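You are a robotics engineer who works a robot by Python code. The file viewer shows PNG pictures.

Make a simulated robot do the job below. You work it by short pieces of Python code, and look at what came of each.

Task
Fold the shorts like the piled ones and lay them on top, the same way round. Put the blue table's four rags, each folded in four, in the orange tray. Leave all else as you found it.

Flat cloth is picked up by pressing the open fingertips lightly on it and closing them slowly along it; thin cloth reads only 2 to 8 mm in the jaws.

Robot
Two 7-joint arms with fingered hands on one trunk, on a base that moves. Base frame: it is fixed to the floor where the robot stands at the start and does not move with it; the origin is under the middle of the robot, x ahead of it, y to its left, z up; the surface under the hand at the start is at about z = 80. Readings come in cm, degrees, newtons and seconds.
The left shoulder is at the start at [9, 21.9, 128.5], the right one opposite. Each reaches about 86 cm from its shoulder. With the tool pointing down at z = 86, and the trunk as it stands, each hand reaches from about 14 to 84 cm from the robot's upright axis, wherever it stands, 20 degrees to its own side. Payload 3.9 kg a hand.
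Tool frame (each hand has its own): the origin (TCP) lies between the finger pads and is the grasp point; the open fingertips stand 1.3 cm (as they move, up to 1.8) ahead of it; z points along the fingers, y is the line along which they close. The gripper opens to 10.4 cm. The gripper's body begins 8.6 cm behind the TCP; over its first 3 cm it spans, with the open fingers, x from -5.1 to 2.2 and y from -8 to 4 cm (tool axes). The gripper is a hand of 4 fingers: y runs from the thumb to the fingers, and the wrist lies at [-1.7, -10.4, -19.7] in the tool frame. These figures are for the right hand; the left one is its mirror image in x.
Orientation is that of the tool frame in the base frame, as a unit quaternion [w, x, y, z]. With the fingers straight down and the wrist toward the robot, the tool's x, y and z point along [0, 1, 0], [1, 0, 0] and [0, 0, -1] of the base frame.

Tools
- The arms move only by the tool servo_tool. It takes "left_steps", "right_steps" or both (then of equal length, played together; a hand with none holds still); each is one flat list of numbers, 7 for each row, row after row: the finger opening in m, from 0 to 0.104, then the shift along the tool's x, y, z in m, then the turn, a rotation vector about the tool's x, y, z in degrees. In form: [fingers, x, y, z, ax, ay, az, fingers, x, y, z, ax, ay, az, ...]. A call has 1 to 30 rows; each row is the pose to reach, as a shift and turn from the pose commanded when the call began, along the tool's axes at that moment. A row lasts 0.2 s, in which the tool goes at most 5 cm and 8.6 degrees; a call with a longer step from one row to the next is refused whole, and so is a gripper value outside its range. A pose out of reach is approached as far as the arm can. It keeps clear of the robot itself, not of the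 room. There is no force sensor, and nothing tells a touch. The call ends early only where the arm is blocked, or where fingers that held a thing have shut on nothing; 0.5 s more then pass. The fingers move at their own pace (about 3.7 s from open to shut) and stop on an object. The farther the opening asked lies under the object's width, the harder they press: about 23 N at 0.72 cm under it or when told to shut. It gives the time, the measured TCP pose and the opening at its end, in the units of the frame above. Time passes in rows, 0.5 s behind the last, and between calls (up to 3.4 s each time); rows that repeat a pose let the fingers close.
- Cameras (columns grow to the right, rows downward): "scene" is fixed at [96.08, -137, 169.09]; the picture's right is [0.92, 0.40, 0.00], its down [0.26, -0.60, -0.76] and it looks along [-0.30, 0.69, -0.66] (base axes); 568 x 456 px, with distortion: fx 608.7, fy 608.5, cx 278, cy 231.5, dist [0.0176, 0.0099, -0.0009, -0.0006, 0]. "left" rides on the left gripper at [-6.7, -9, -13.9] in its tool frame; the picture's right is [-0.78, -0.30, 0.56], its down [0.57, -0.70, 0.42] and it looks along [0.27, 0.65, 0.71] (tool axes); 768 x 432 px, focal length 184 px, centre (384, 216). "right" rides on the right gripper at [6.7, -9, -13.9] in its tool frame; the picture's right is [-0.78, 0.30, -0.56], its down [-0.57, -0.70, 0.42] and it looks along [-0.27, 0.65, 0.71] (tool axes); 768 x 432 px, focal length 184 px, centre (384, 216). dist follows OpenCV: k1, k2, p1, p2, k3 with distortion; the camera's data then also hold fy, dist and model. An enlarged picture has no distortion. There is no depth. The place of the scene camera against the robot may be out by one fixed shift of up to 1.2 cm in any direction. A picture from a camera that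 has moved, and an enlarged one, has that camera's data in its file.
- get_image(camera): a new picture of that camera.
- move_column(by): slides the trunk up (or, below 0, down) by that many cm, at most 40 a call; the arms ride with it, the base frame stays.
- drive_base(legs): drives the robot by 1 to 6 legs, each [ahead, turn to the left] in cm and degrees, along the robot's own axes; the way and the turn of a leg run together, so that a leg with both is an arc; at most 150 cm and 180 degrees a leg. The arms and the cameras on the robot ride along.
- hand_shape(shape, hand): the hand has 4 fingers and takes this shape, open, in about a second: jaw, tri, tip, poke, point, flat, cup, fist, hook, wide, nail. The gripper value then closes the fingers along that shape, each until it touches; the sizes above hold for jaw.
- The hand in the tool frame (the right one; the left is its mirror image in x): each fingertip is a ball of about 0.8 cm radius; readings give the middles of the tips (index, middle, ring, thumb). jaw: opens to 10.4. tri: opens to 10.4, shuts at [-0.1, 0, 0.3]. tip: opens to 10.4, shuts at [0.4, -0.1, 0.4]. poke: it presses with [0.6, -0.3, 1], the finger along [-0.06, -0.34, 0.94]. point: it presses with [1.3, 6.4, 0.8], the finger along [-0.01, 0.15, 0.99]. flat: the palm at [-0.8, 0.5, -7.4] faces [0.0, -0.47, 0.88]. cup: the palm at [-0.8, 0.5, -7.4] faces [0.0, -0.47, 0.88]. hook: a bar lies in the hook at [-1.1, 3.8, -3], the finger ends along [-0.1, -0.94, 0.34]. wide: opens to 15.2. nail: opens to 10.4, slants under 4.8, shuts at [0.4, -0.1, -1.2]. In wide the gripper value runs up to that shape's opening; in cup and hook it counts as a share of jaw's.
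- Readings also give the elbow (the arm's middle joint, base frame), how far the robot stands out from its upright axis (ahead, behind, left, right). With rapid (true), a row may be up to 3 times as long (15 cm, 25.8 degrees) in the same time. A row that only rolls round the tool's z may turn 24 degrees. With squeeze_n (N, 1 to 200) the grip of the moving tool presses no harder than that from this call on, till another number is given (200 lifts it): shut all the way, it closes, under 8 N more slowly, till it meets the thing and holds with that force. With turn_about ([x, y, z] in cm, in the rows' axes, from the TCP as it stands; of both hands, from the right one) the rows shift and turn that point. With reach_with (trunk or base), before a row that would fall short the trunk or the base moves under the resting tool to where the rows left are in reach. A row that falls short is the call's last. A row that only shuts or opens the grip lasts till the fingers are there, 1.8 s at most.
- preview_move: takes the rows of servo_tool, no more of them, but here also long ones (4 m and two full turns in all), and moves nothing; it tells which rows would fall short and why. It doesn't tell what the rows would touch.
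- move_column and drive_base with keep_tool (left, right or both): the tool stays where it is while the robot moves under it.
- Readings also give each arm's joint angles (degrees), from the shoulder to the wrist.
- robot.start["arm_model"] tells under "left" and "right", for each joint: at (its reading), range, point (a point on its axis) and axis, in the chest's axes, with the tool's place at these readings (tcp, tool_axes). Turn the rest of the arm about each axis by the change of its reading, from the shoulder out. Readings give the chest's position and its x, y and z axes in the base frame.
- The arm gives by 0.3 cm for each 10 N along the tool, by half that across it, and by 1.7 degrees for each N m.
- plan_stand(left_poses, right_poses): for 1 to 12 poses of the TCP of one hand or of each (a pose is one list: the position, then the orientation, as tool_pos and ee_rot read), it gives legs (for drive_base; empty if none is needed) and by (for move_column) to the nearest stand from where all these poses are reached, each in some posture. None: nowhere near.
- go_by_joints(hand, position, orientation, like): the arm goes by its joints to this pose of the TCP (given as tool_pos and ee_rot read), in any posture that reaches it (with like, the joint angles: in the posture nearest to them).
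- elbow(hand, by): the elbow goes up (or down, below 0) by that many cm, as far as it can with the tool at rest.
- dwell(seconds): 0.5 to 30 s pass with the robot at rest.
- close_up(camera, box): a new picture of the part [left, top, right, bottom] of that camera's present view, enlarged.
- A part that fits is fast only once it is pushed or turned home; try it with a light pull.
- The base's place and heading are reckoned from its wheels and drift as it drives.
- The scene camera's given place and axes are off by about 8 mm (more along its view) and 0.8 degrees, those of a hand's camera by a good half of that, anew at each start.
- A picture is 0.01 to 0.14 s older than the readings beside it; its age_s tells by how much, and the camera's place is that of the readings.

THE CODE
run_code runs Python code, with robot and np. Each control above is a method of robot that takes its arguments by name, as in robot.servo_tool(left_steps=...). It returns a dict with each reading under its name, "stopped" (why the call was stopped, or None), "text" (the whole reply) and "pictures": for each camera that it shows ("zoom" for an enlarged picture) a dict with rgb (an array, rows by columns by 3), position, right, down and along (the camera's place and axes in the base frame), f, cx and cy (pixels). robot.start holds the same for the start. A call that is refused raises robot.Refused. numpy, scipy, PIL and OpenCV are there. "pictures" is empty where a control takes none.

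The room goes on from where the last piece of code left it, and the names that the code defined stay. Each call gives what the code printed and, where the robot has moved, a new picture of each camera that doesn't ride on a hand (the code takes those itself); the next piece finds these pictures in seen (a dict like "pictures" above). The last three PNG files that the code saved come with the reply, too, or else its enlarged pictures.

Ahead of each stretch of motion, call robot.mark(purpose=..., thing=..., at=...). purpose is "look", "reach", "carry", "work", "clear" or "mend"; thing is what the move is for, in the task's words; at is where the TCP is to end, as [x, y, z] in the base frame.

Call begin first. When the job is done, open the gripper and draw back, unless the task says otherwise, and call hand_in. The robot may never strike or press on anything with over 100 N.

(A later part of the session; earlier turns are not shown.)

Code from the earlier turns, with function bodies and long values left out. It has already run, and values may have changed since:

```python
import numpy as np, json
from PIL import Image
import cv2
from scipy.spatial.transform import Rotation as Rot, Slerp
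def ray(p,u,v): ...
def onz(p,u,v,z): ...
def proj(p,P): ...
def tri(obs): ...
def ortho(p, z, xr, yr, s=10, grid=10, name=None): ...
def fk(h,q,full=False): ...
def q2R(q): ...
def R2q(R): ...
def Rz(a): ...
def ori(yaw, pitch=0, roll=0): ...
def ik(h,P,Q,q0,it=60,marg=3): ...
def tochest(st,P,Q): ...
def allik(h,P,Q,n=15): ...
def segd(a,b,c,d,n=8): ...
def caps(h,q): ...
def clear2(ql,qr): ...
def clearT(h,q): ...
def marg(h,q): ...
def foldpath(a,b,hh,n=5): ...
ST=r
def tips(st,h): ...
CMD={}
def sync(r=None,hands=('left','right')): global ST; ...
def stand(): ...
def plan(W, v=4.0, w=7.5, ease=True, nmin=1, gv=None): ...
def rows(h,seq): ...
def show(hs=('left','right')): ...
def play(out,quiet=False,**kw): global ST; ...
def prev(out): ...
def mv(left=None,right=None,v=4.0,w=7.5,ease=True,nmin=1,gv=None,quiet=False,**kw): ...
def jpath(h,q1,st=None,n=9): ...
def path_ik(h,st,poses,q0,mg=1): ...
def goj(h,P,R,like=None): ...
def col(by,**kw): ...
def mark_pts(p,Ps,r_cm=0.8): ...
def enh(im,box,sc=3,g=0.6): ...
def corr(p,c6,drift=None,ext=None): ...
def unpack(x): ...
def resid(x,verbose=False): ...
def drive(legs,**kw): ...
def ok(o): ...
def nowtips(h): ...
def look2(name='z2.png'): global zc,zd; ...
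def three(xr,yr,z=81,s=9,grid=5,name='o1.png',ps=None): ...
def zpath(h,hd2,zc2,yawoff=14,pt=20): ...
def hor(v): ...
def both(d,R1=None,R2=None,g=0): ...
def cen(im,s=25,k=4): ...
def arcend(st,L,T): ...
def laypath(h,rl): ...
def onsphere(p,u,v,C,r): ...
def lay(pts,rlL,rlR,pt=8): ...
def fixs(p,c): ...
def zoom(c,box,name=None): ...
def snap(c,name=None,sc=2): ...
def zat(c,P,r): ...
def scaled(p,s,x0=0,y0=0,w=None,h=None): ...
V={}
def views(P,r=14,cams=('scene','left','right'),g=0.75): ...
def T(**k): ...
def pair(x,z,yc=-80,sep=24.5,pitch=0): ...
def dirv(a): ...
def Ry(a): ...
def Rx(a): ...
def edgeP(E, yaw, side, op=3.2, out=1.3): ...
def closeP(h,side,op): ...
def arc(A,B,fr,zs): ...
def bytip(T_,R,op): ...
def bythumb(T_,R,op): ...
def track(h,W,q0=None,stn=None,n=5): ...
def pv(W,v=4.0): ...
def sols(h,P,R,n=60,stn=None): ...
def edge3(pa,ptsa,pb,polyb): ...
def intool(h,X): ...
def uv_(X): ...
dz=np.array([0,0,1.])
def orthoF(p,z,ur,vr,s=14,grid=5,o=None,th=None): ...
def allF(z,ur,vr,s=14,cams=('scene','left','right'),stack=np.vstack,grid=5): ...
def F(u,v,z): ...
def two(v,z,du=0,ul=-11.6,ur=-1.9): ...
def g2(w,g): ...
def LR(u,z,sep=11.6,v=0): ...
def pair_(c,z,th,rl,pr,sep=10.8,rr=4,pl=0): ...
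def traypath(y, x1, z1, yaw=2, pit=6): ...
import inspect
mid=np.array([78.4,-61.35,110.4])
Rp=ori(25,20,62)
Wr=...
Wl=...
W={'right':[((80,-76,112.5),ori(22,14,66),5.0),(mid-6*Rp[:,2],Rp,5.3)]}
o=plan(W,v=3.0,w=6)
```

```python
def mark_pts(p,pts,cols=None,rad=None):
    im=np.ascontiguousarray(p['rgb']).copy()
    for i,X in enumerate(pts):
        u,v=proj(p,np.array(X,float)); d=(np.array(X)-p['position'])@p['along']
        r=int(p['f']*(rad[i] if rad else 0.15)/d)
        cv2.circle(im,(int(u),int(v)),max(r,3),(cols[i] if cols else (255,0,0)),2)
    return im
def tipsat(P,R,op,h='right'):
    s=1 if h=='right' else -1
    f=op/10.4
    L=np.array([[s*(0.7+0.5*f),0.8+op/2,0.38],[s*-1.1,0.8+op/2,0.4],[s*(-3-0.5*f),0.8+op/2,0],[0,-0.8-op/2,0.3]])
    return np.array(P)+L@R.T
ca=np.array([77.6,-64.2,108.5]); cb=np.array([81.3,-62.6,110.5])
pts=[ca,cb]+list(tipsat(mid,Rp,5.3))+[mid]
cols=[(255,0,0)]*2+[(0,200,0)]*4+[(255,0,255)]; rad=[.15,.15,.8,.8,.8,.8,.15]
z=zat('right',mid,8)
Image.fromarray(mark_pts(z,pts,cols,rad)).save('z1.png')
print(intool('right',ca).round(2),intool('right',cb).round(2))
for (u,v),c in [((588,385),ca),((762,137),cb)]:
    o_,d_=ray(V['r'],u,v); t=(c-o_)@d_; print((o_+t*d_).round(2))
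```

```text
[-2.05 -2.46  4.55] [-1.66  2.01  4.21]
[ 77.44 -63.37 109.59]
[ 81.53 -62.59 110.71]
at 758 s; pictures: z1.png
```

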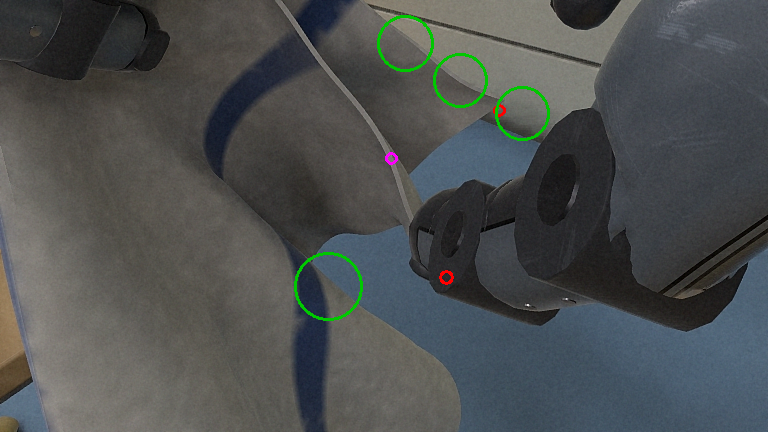

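```python
mv(right=[(mid+0.1*Rp[:,2],Rp,5.1)],v=1.5,quiet=True)
mv(right=[(None,None,0),(None,None,0)],gv=0.6,ease=False)
views([78,-62,110],r=8,cams=('scene','right'))
```

```text
right [78.31, -61.2, 110.49] err [-0.07  0.06  0.13] rot 0.4 gap 0.72 q [54, 50, -64, 105, 10, -9, 119] tipz [111.42 109.77 108.24 110.47]
at 763 s; pictures: scene, vs.png, vr.png
```

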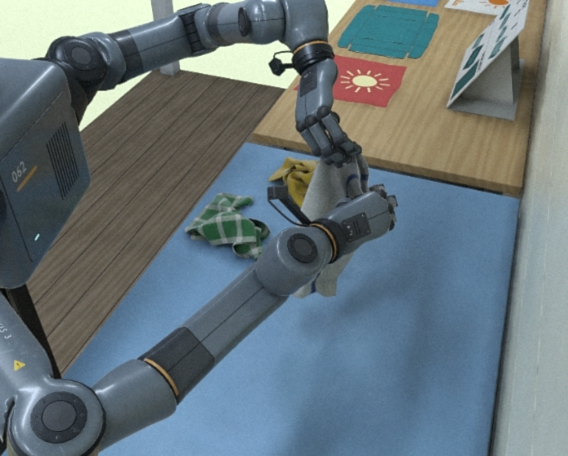

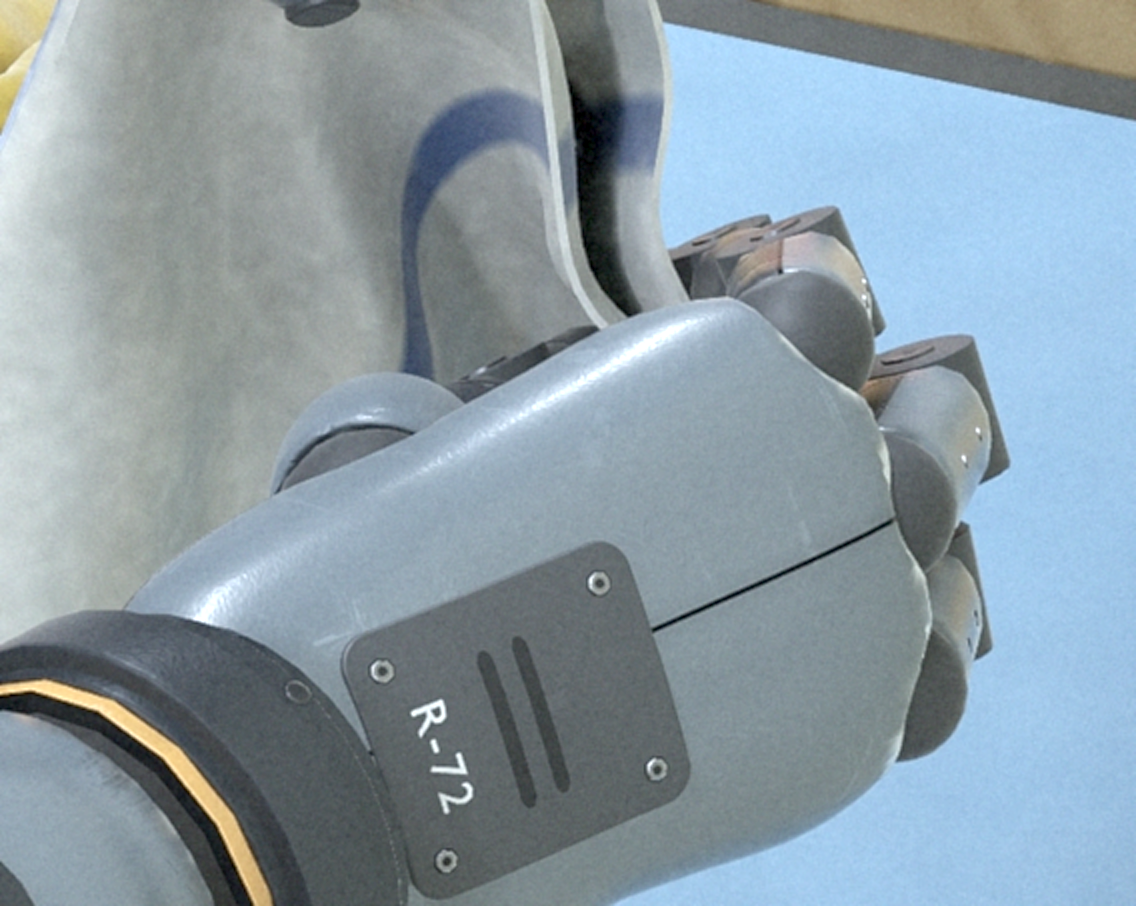

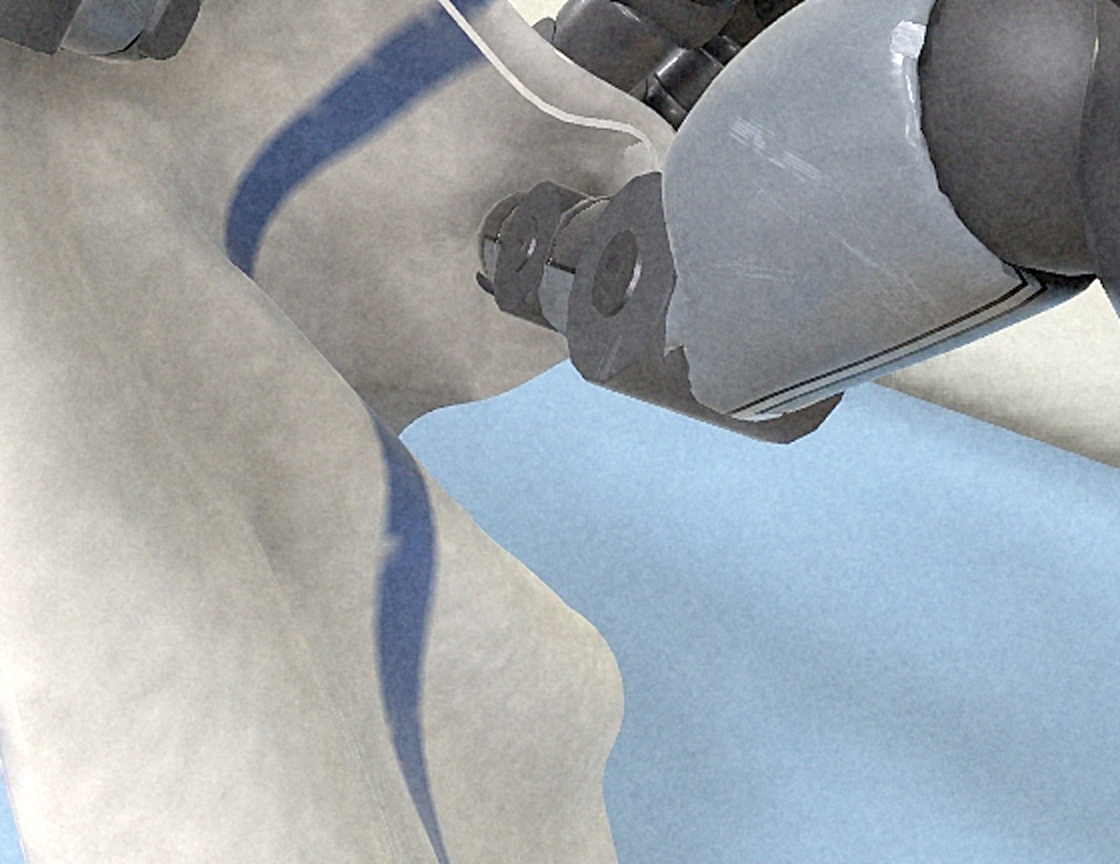

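```python
robot.mark(purpose='work',thing='white rag',at=[81.5,-54,112.5])
W={'left':[((73,-57,114.5),ori(-78,0,43),0),((72,-54,112.5),ori(-68,0,45),0)],
   'right':[((80.7,-58,110.8),ori(58,20,35),0),((81.4,-54,112.5),ori(90,20,4),0)]}
o=plan(W,v=2.0,w=5)
print(len(o['left']),[round(float(np.linalg.norm(a[0]-b[0])),1) for a,b in zip(o['left'],o['right'])])
if ok(o):
    play(o)
    views([77,-54,100],r=18,cams=('scene','left','right'))
```

```text
17 [8.1, 8.1, 8.1, 8.2, 8.3, 8.4, 8.5, 8.6, 8.6, 8.7, 8.8, 8.9, 9.0, 9.1, 9.3, 9.4, 9.4]
left [72.07, -53.96, 112.55] err [0.07 0.04 0.05] rot 0.3 gap 0.36 q [37, 86, -26, 135, 76, -43, -34] tipz [111.5  112.99 114.67 112.53]
right [81.06, -53.88, 112.53] err [-0.34  0.12  0.03] rot 0.3 gap 0.48 q [104, 31, -108, 58, 0, 40, 110] tipz [112.62 112.54 112.42 112.44]
at 769 s; pictures: scene, vs.png, vl.png, vr.png
```

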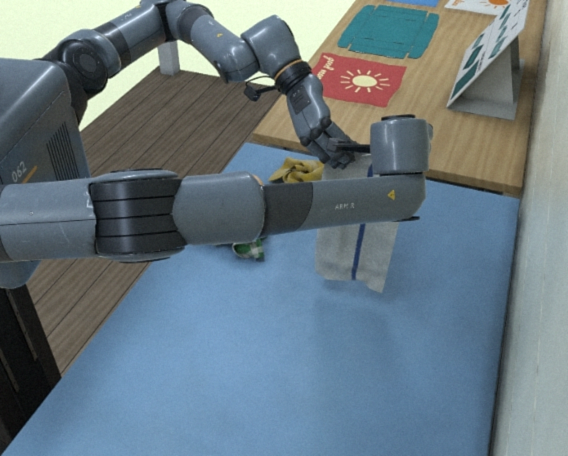

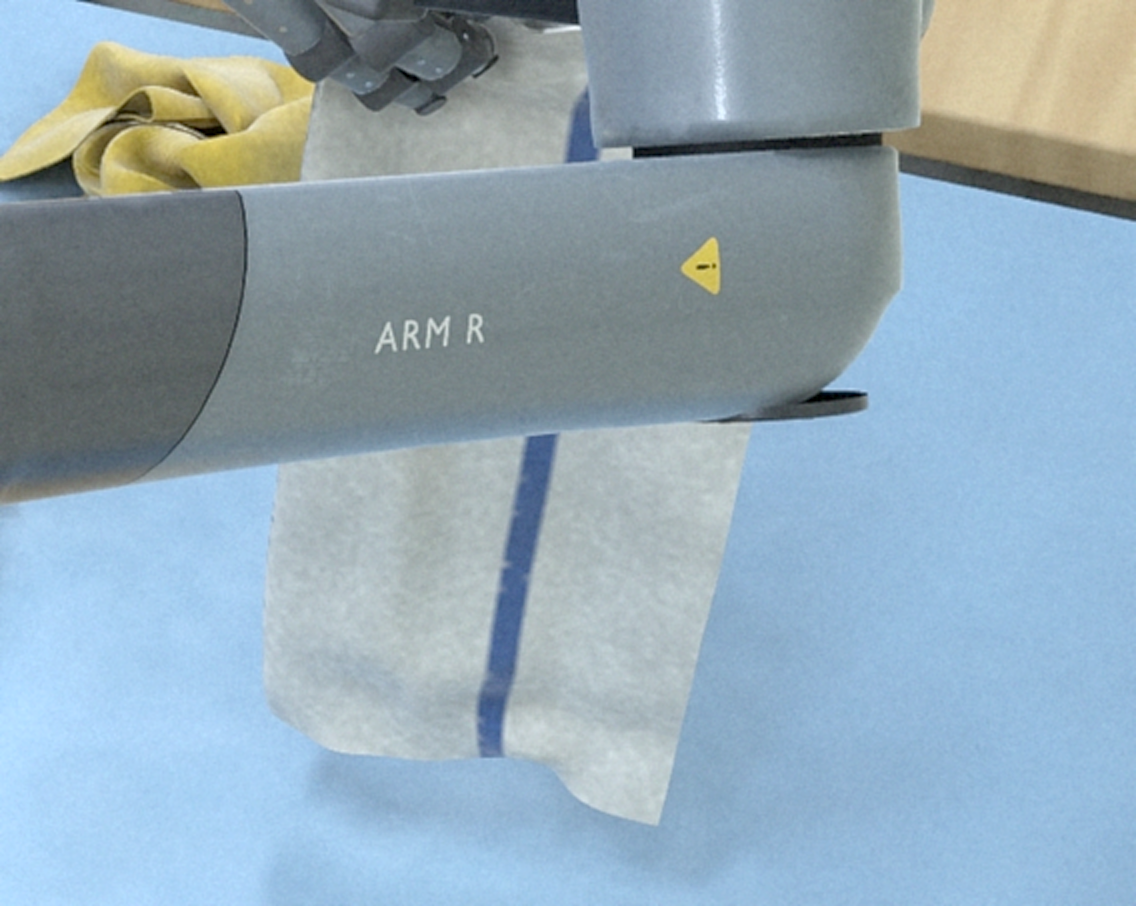

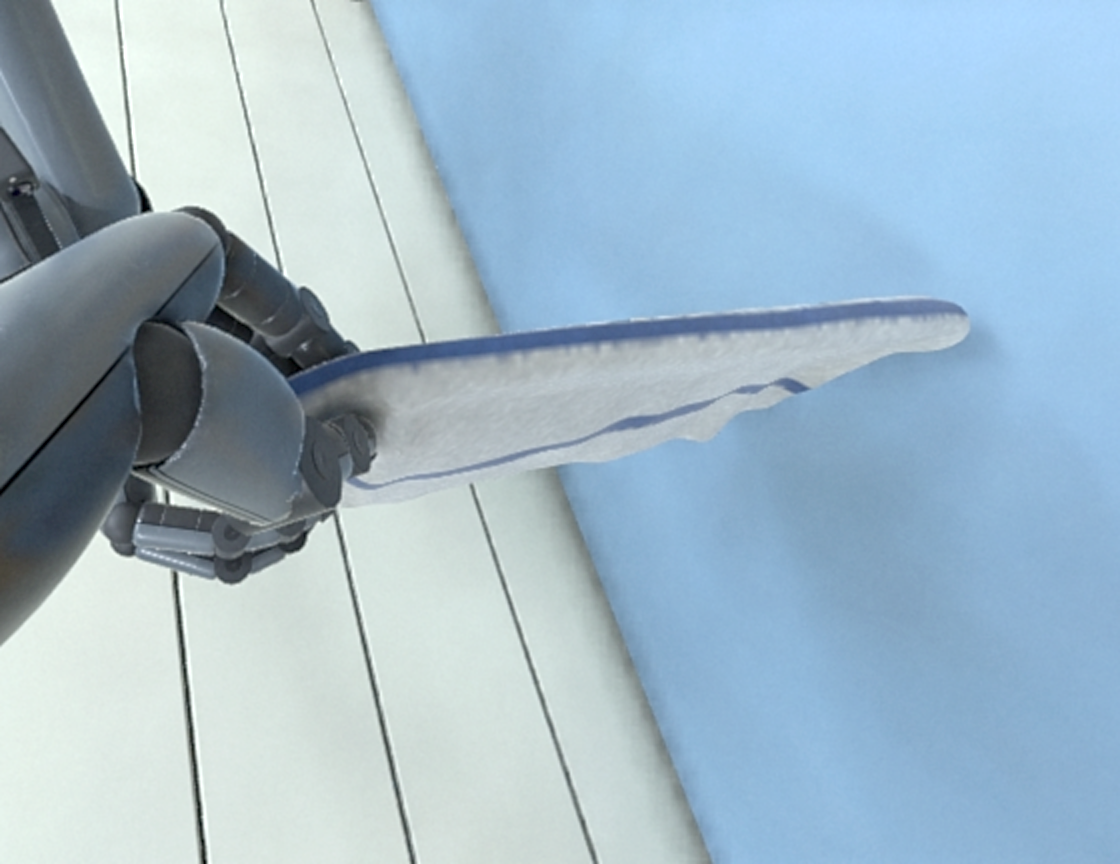

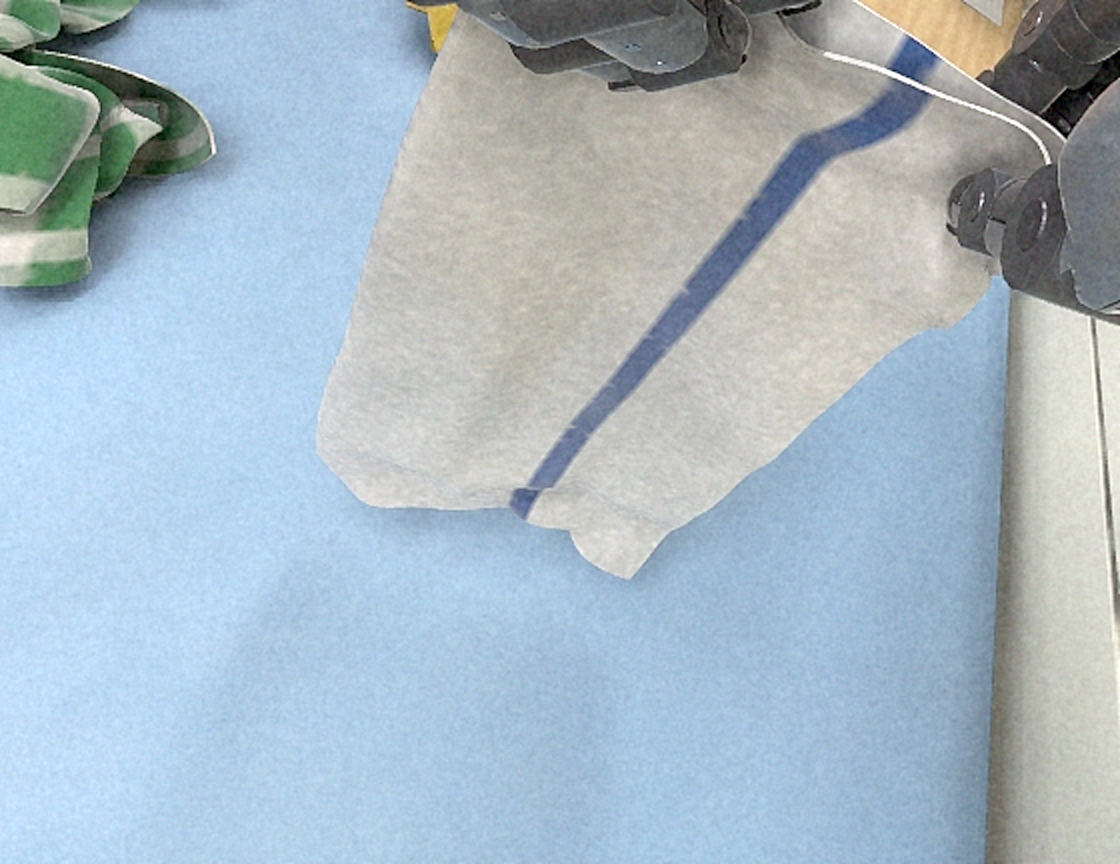

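```python
T(s=(268,712),r=(317,450)); T(s=(659,824),r=(629,578)); T(s=(490,756),r=(520,513))
T(s=(268,712),l=(968,322))
look2()
print(ST['text'][-900:])
```

```text
[ 68.1 -53.8  83.9] [0.4 0.4]
[ 82.  -53.2  83.3] [0.31 0.31]
[ 76.1 -53.   84.1] [0.16 0.16]
[ 68.5 -53.5  83.7] [0.11 0.11]
ngertips: [[-0.86, 1.12, 0.62], [1.1, 1.2, 0.49], [2.95, 0.5, -0.04], [-0.02, -0.21, 0.01]]
left_joint angles: [37.1, 86.3, -26.5, 134.6, 75.8, -43.2, -34.4]
left_elbow: [25.3, -33.31, 121.52]
right_tool_pos: [81.06, -53.88, 112.53]
right_ee_rot: [-0.036, -0.008, 0.984, 0.175]
right_finger_gap: 0.48
right_shape: jaw
right_fingertips: [[0.8, 1.04, 0.34], [-1.1, 1.04, 0.29], [-3.04, 0.58, 0.11], [0.06, -0.15, 0.05]]
right_joint angles: [103.8, 31.4, -108.2, 57.7, 0.4, 40.2, 109.7]
right_elbow: [64.41, -98.79, 130.0]
left joints allow a turn about the tool's z of: [210.0, -180.0]
right joints allow a turn about the tool's z of: [60.0, -20.0]
trunk travel left (down, up): [-65.8, 28.2]
robot x, y, heading: [22.01, -86.01, 15.9]
stands out: [70.0, 24.0, 56.0, 32.0]
chest position: [22.2, -85.86, 120.57]
chest axes: [[0.9625, 0.2714, -0.0003], [-0.2714, 0.9625, -0.0001], [0.0003, 0.0002, 1.0]]
at 769 s; pictures: z2.png
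```

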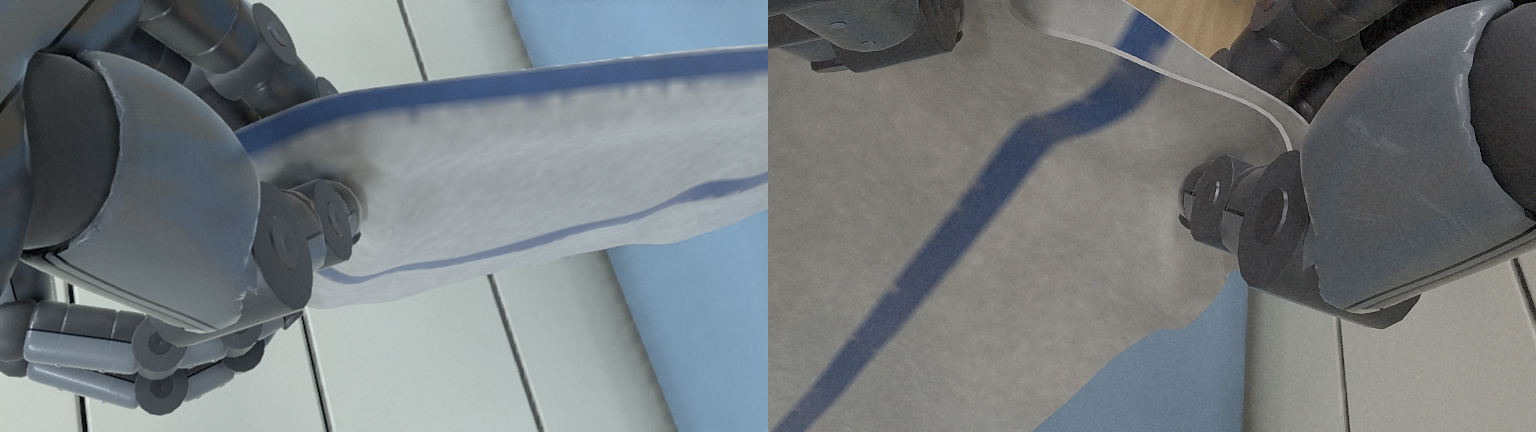

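```python
def Rx(a): return Rot.from_euler('x',a,degrees=True).as_matrix()
sync(ST,['right'])
xl,xr=72.2,80.9
RL=ori(-68,0,45)
leg=[(-61,112.3,0,20),(-72,107.5,8,22),(-83,99,16,22),(-94,89.5,20,18)]
W={'left':[((xl,y,z),Rx(a)@RL,0) for y,z,a,p in leg],'right':[((xr,y,z),ori(90,p,4),0) for y,z,a,p in leg]}
track('left',W['left']+[((xl,-82,92.5),ori(-50,8,32),0),((xl,-75,91),ori(-30,14,18),0),((xl,-70,87),ori(-15,18,8),0),((xl,-67,83.6),ori(-5,20,0),0)])
track('right',W['right']+[((xr,-82,92.5),ori(90,5,4),0),((xr,-75,91),ori(90,-8,4),0),((xr,-70,87),ori(90,-15,4),0),((xr,-67,83.6),ori(90,-18,4),0)])
W2={'left':W['left']+[((xl,-82,92.5),ori(-50,8,32),0),((xl,-75,91),ori(-30,14,18),0),((xl,-70,87),ori(-15,18,8),0),((xl,-67,83.6),ori(-5,20,0),0)],
    'right':W['right']+[((xr,-82,92.5),ori(90,5,4),0),((xr,-75,91),ori(90,-8,4),0),((xr,-70,87),ori(90,-15,4),0),((xr,-67,83.6),ori(90,-18,4),0)]}
pv(W2,v=3)
```

```text
left [ 72. -61. 112.] [ 42  72 -32 138  60 -55 -23] 0.0
left [ 72. -72. 108.] [ 53  50 -55 136  33 -72 -11] 0.0
left [ 72. -83.  99.] [ 61  28 -76 121  16 -79  -2] 0.0
left [ 72. -94.  90.] [ 63   5 -89  95   9 -77   7] 0.0
left [ 72. -82.  92.] [ 44  31 -73 118   3 -66  24] 0.0
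left [ 72. -75.  91.] [ 31  36 -62 121   1 -64  35] 0.0
left [ 72. -70.  87.] [ 19  37 -55 118  -6 -56  45] 0.0
left [ 72. -67.  84.] [ 11  36 -50 113 -11 -48  52] 0.0
right [ 81. -61. 112.] [ 97  46 -98  71 -15  40 115] 0.0
right [ 81. -72. 108.] [ 83  63 -89  85 -20  41 107] 0.0
right [ 81. -83.  99.] [ 64  73 -81  89 -21  45  93] 0.0
right [ 81. -94.  90.] [ 48  77 -76  82 -22  52  80] 0.0
right [ 81. -82.  92.] [ 68  64 -85  81 -44  46 112] 0.0
right [ 81. -75.  91.] [ 79  48 -92  69 -55  51 129] 0.0
right [ 81. -70.  87.] [ 80  32 -93  53 -61  55 133] 0.0
right [ 81. -67.  84.] [ 77  19 -90  37 -65  59 132] 0.0
every row is in reach
left fingertips at the last pose, as now bent (base frame): [[73.2, -68.0, 83.6], [73.5, -66.1, 83.6], [72.8, -64.1, 83.8], [71.9, -67.1, 83.6]]
right fingertips at the last pose, as now bent (base frame): [[80.3, -66.1, 83.0], [82.2, -66.2, 83.0], [84.1, -66.6, 83.2], [81.1, -67.2, 83.8]]
at 769 s; pictures: scene
```

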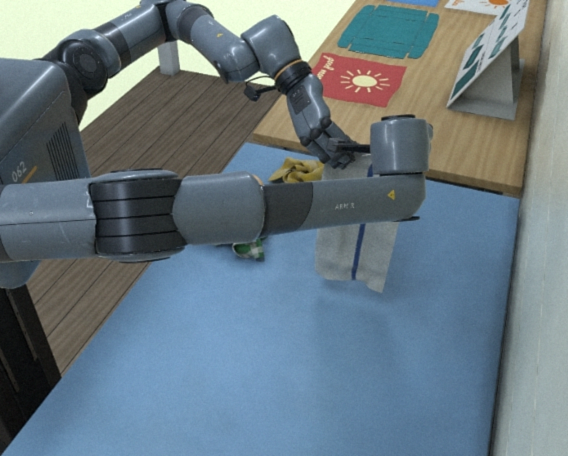

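```python
leg=[(-62,112.3,0,20),(-74,107.5,8,22),(-86,99,16,22),(-97,89.5,20,18)]
W={'left':[((xl,y,z),Rx(a)@RL,0) for y,z,a,p in leg],'right':[((xr,y,z),ori(90,p,4),0) for y,z,a,p in leg]}
robot.mark(purpose='work',thing='white rag',at=[xr,-97,89.5])
o=plan(W,v=2.0,w=5)
if ok(o):
    play(o)
    TH=90;U=dirv(90);Vv=dirv(180);M0=np.array([76.,-74.,0])
    ims=[ortho(snap(c),80.6,(62,90),(-100,-66),s=20,grid=2) for c in ('scene','left','right')]
    Image.fromarray(np.hstack(ims[:2])).save('o1.png'); Image.fromarray(ims[2]).save('o2.png')
    z=zat('left',[76,-82,82],14); Image.fromarray(z['rgb']).save('z1.png')
```

```text
left [72.23, -97.03, 89.62] err [ 0.03 -0.03  0.12] rot 0.2 gap 0.36 q [65, -1, -90, 90, 11, -77, 8] tipz [88.26 89.79 91.71 89.67]
right [80.96, -97.07, 89.52] err [ 0.06 -0.07  0.02] rot 0.3 gap 0.48 q [68, 81, -107, 84, -2, 52, 65] tipz [89.57 89.49 89.39 89.43]
at 774 s; pictures: scene, o1.png, o2.png, z1.png
```

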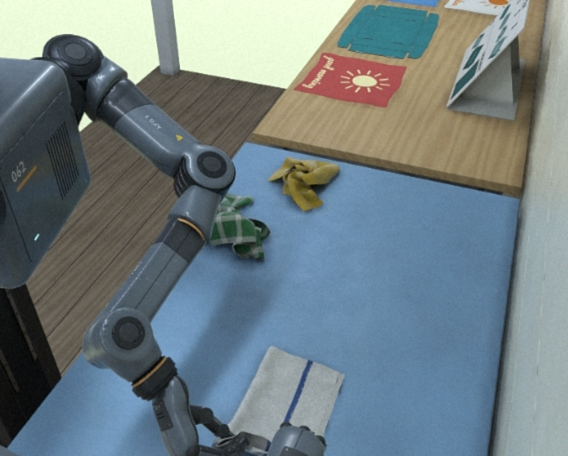

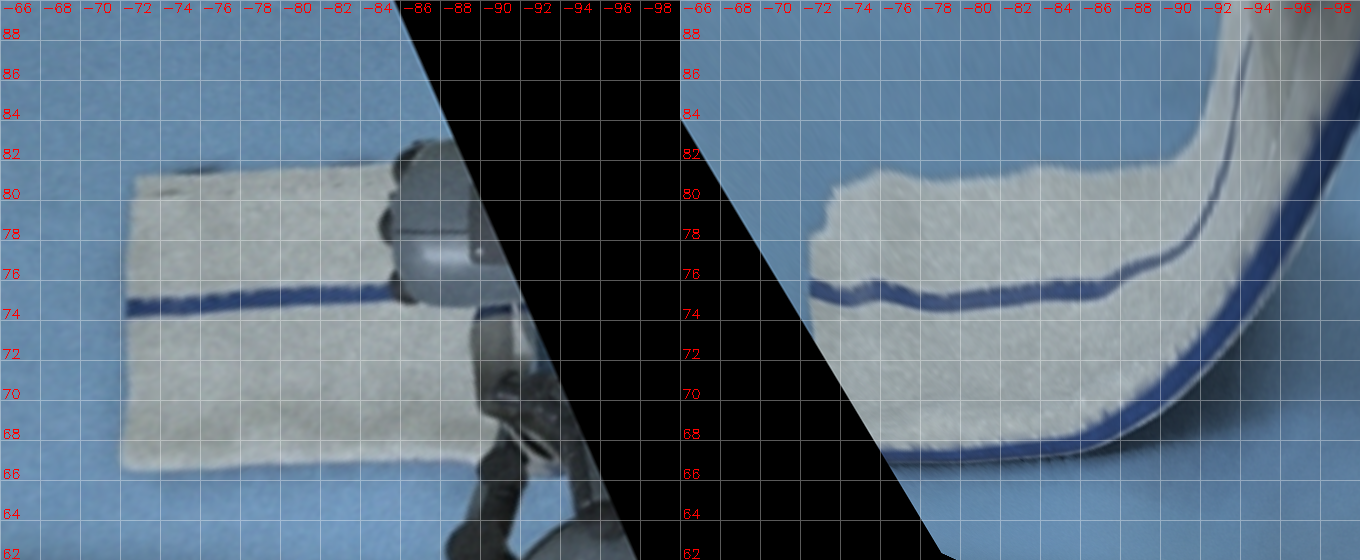

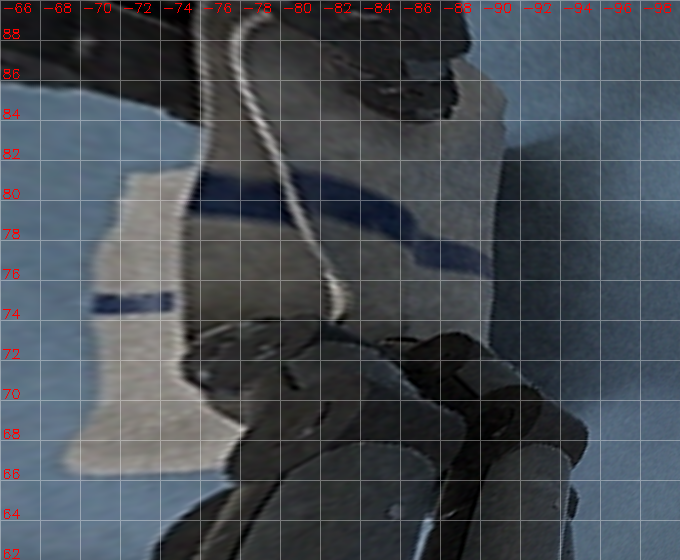

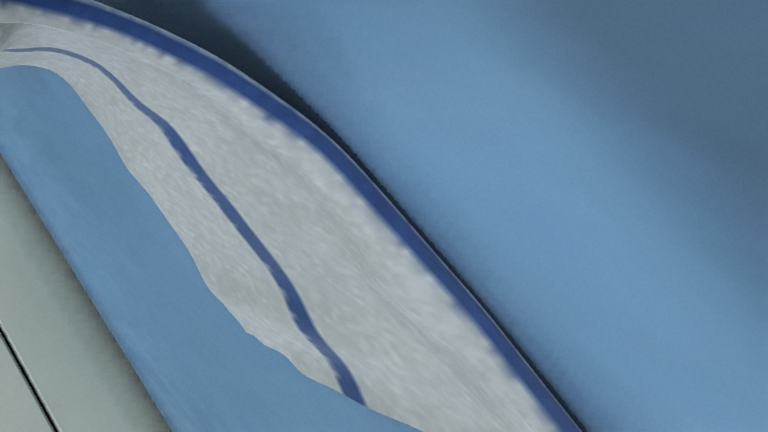

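```python
ye=-72.7
Wl=[((71.9,ye-17,92.5),Rx(5)@ori(-56,4,36),0),((71.7,ye-10.2,91),ori(-32,12,20),0),((71.6,ye-5.3,87),ori(-14,18,8),0),((71.5,ye-2.2,83.6),ori(-2,22,0),0)]
Wr=[((80.6,ye-17,92.5),ori(91,5,4),0),((80.3,ye-10,91),ori(92,-8,4),0),((80.05,ye-5,87),ori(93,-15,4),0),((79.9,ye-1.8,83.6),ori(93,-18,4),0)]
robot.mark(purpose='work',thing='white rag',at=[79.9,ye-1.8,83.6])
o=plan({'left':Wl,'right':Wr},v=1.6,w=4.5)
print(len(o['left']))
if ok(o):
    play(o)
    views([75,-79,82],r=12,cams=('scene','left','right'))
```

```text
23
left [71.58, -74.93, 83.82] err [ 0.08 -0.03  0.22] rot 0.5 gap 0.36 q [18, 30, -63, 110, -24, -57, 68] tipz [83.67 83.89 84.05 83.87]
right [79.99, -74.54, 83.65] err [ 0.09 -0.04  0.05] rot 0.3 gap 0.52 q [94, 32, -128, 63, -26, 41, 117] tipz [83.06 82.98 83.16 83.65]
at 780 s; pictures: scene, vs.png, vl.png, vr.png
```

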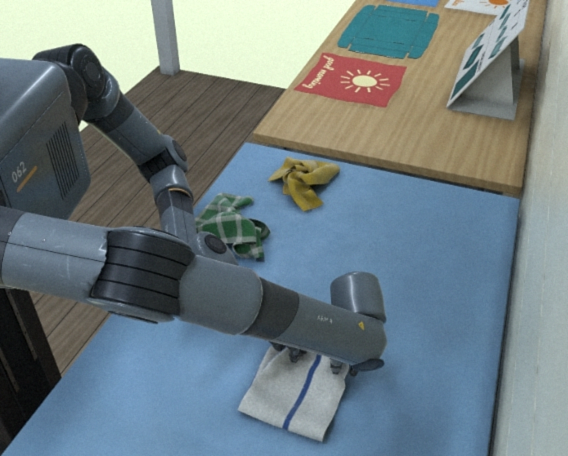

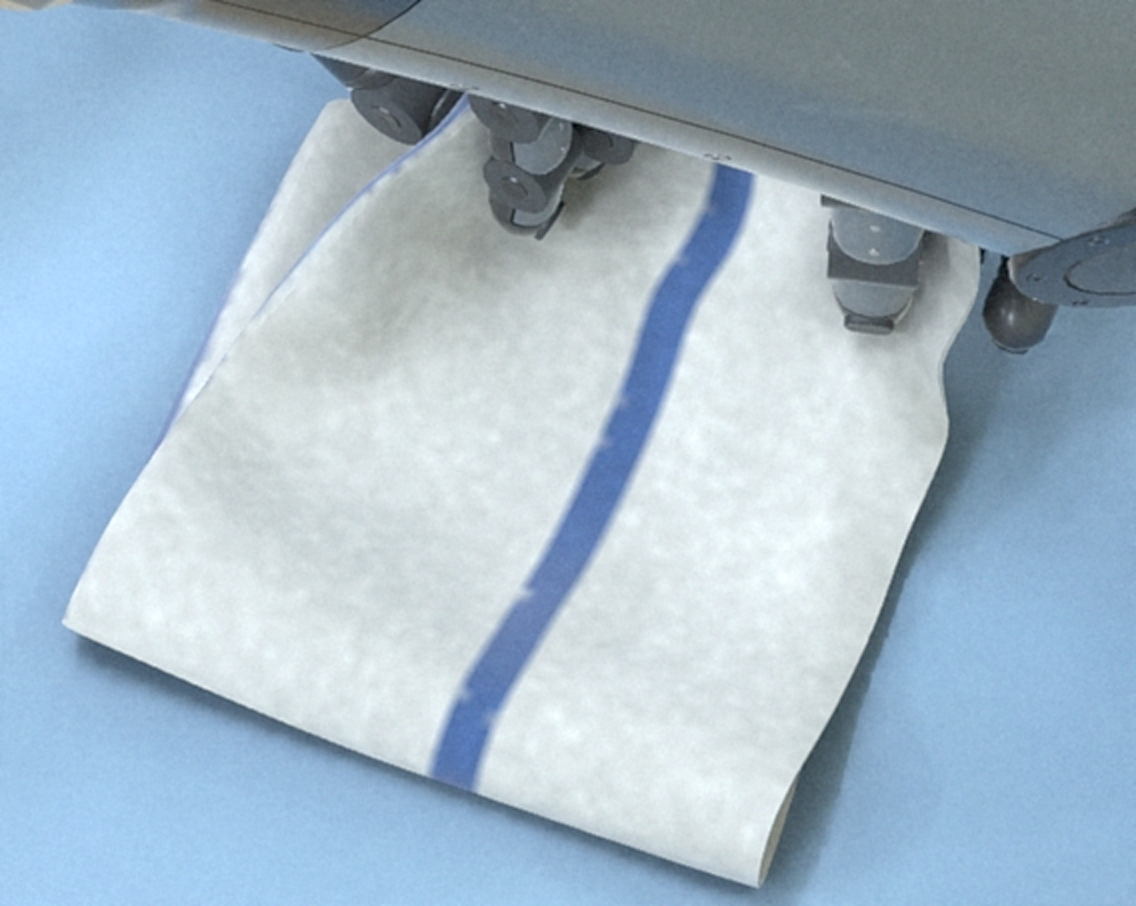

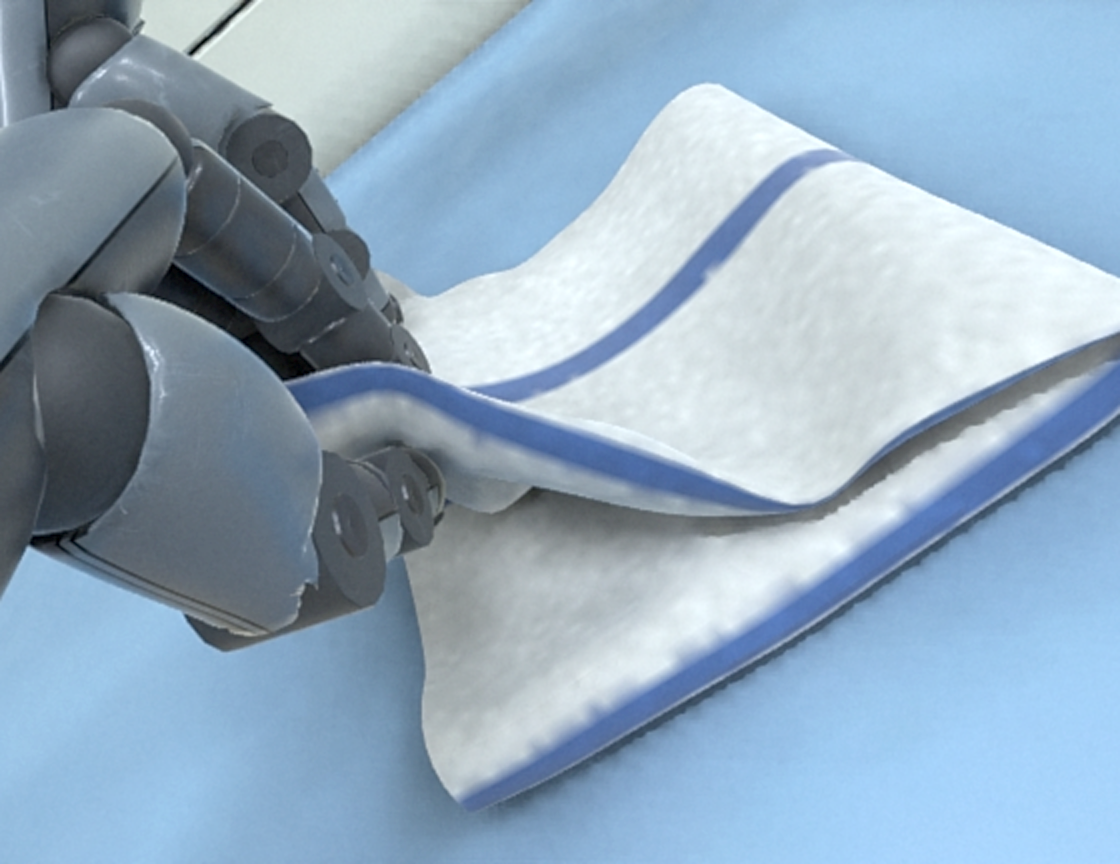

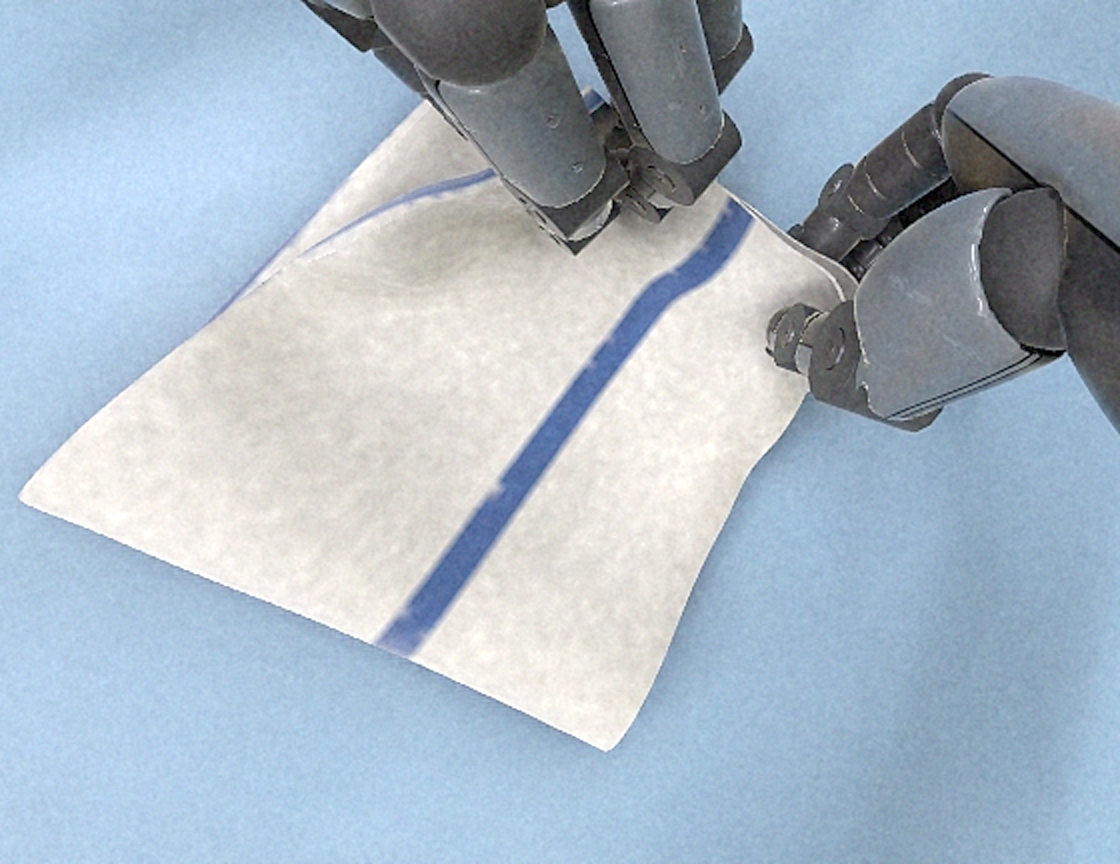

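```python
T(s=(335,100),l=(465,808)); T(s=(63,622),r=(18,497)); T(s=(762,886),r=(610,750)); T(s=(455,783),r=(395,648))
print(tips(ST,'left').round(1),tips(ST,'right').round(1))
```

```text
[ 66.9 -73.1  81. ] [0.46 0.46]
[ 67.3 -86.9  81.1] [0.02 0.02]
[ 82.3 -86.5  80.8] [0.07 0.07]
[ 75.8 -86.7  80.4] [0.01 0.01]
[[ 72.8 -75.8  83.7]
 [ 73.1 -73.9  83.9]
 [ 72.2 -72.   84.1]
 [ 71.5 -75.   83.9]] [[ 79.1 -73.7  83.1]
 [ 81.  -73.6  83. ]
 [ 83.  -73.9  83.2]
 [ 79.9 -74.7  83.7]]
at 780 s; pictures: none, as the robot has not moved
```

```python
Pl,Rl,_=CMD['left']; Pr,Rr,_=CMD['right']
robot.mark(purpose='clear',thing='white rag',at=[80,-70,92])
dl=-hor(Rl[:,1]); dr=hor(Rr[:,1])
mv(left=[(Pl+dz(-0.5),Rl,1.8),(Pl+2.5*dl+dz(-0.7),Rl,2.3),(Pl+5.5*dl+dz(-0.7),Rl,2.4)],right=[(Pr+dz(-0.4),Rr,0),(Pr+dz(-0.5),Rr,0),(Pr+dz(-0.5),Rr,0)],v=0.8,gv=0.6,quiet=True)
mv(left=[(Pl+8*dl+dz(3),ori(0,18,0),2.6),((61,-68,93),ori(0,10,0),3.0),((58,-60,99),ori(0,4,0),3.4)],
   right=[(Pr+0.4*dr+dz(-0.6),Rr,1.8),(Pr+2.2*dr+dz(-0.7),Rr,2.3),(Pr+4.2*dr+dz(-0.6),Rr,2.4)],v=1.6,gv=0.45,quiet=True)
W={'right':[(Pr+5.2*dr+dz(2.5),ori(88,-14,3),2.6),((80.5,-71.5,92),ori(50,-6,0),3.4)]}
o=plan(W,v=2.0,w=6)
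if ok(o): play(o)
ims=[ortho(snap(c),81.0,(62,88),(-92,-66),s=24,grid=2) for c in ('scene','right')]
Image.fromarray(np.hstack(ims)).save('o1.png')
views([75,-79,81.5],r=11,cams=('scene','right'))
```

```text
Traceback (most recent call last):
  File "code259", line 4, in <module>
    mv(left=[(Pl+dz(-0.5),Rl,1.8),(Pl+2.5*dl+dz(-0.7),Rl,2.3),(Pl+5.5*dl+dz(-0.7),Rl,2.4)],right=[(Pr+dz(-0.4),Rr,0),(Pr+dz(-0.5),Rr,0),(Pr+dz(-0.5),Rr,0)],v=0.8,gv=0.6,quiet=True)
                 ~~^^^^^^
TypeError: 'numpy.ndarray' object is not callable
at 780 s; pictures: none, as the robot has not moved
```

```python
print(dz)
def up(a): return np.array([0,0,float(a)])
mv(left=[(Pl+up(-0.5),Rl,1.8),(Pl+2.5*dl+up(-0.7),Rl,2.3),(Pl+5.5*dl+up(-0.7),Rl,2.4)],right=[(Pr+up(-0.4),Rr,0),(Pr+up(-0.5),Rr,0),(Pr+up(-0.5),Rr,0)],v=0.8,gv=0.6,quiet=True)
mv(left=[(Pl+8*dl+up(3),ori(0,18,0),2.6),((61,-68,93),ori(0,10,0),3.0),((58,-60,99),ori(0,4,0),3.4)],
   right=[(Pr+0.4*dr+up(-0.6),Rr,1.8),(Pr+2.2*dr+up(-0.7),Rr,2.3),(Pr+4.2*dr+up(-0.6),Rr,2.4)],v=1.6,gv=0.45,quiet=True)
W={'right':[(Pr+5.2*dr+up(2.5),ori(88,-14,3),2.6),((80.5,-71.5,92),ori(50,-6,0),3.4)]}
o=plan(W,v=2.0,w=6)
if ok(o): play(o)
ims=[ortho(snap(c),81.0,(62,88),(-92,-66),s=24,grid=2) for c in ('scene','right')]
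Image.fromarray(np.hstack(ims)).save('o1.png')
views([75,-79,81.5],r=11,cams=('scene','right'))
```

```text
[0. 0. 1.]
right [80.7, -72.43, 91.98] err [ 0.2  -0.93 -0.02] rot 0.2 gap 3.24 q [118, 36, -145, 89, -22, 10, 165] tipz [91.34 91.31 91.62 91.93]
at 789 s; pictures: scene, o1.png, vs.png, vr.png
```

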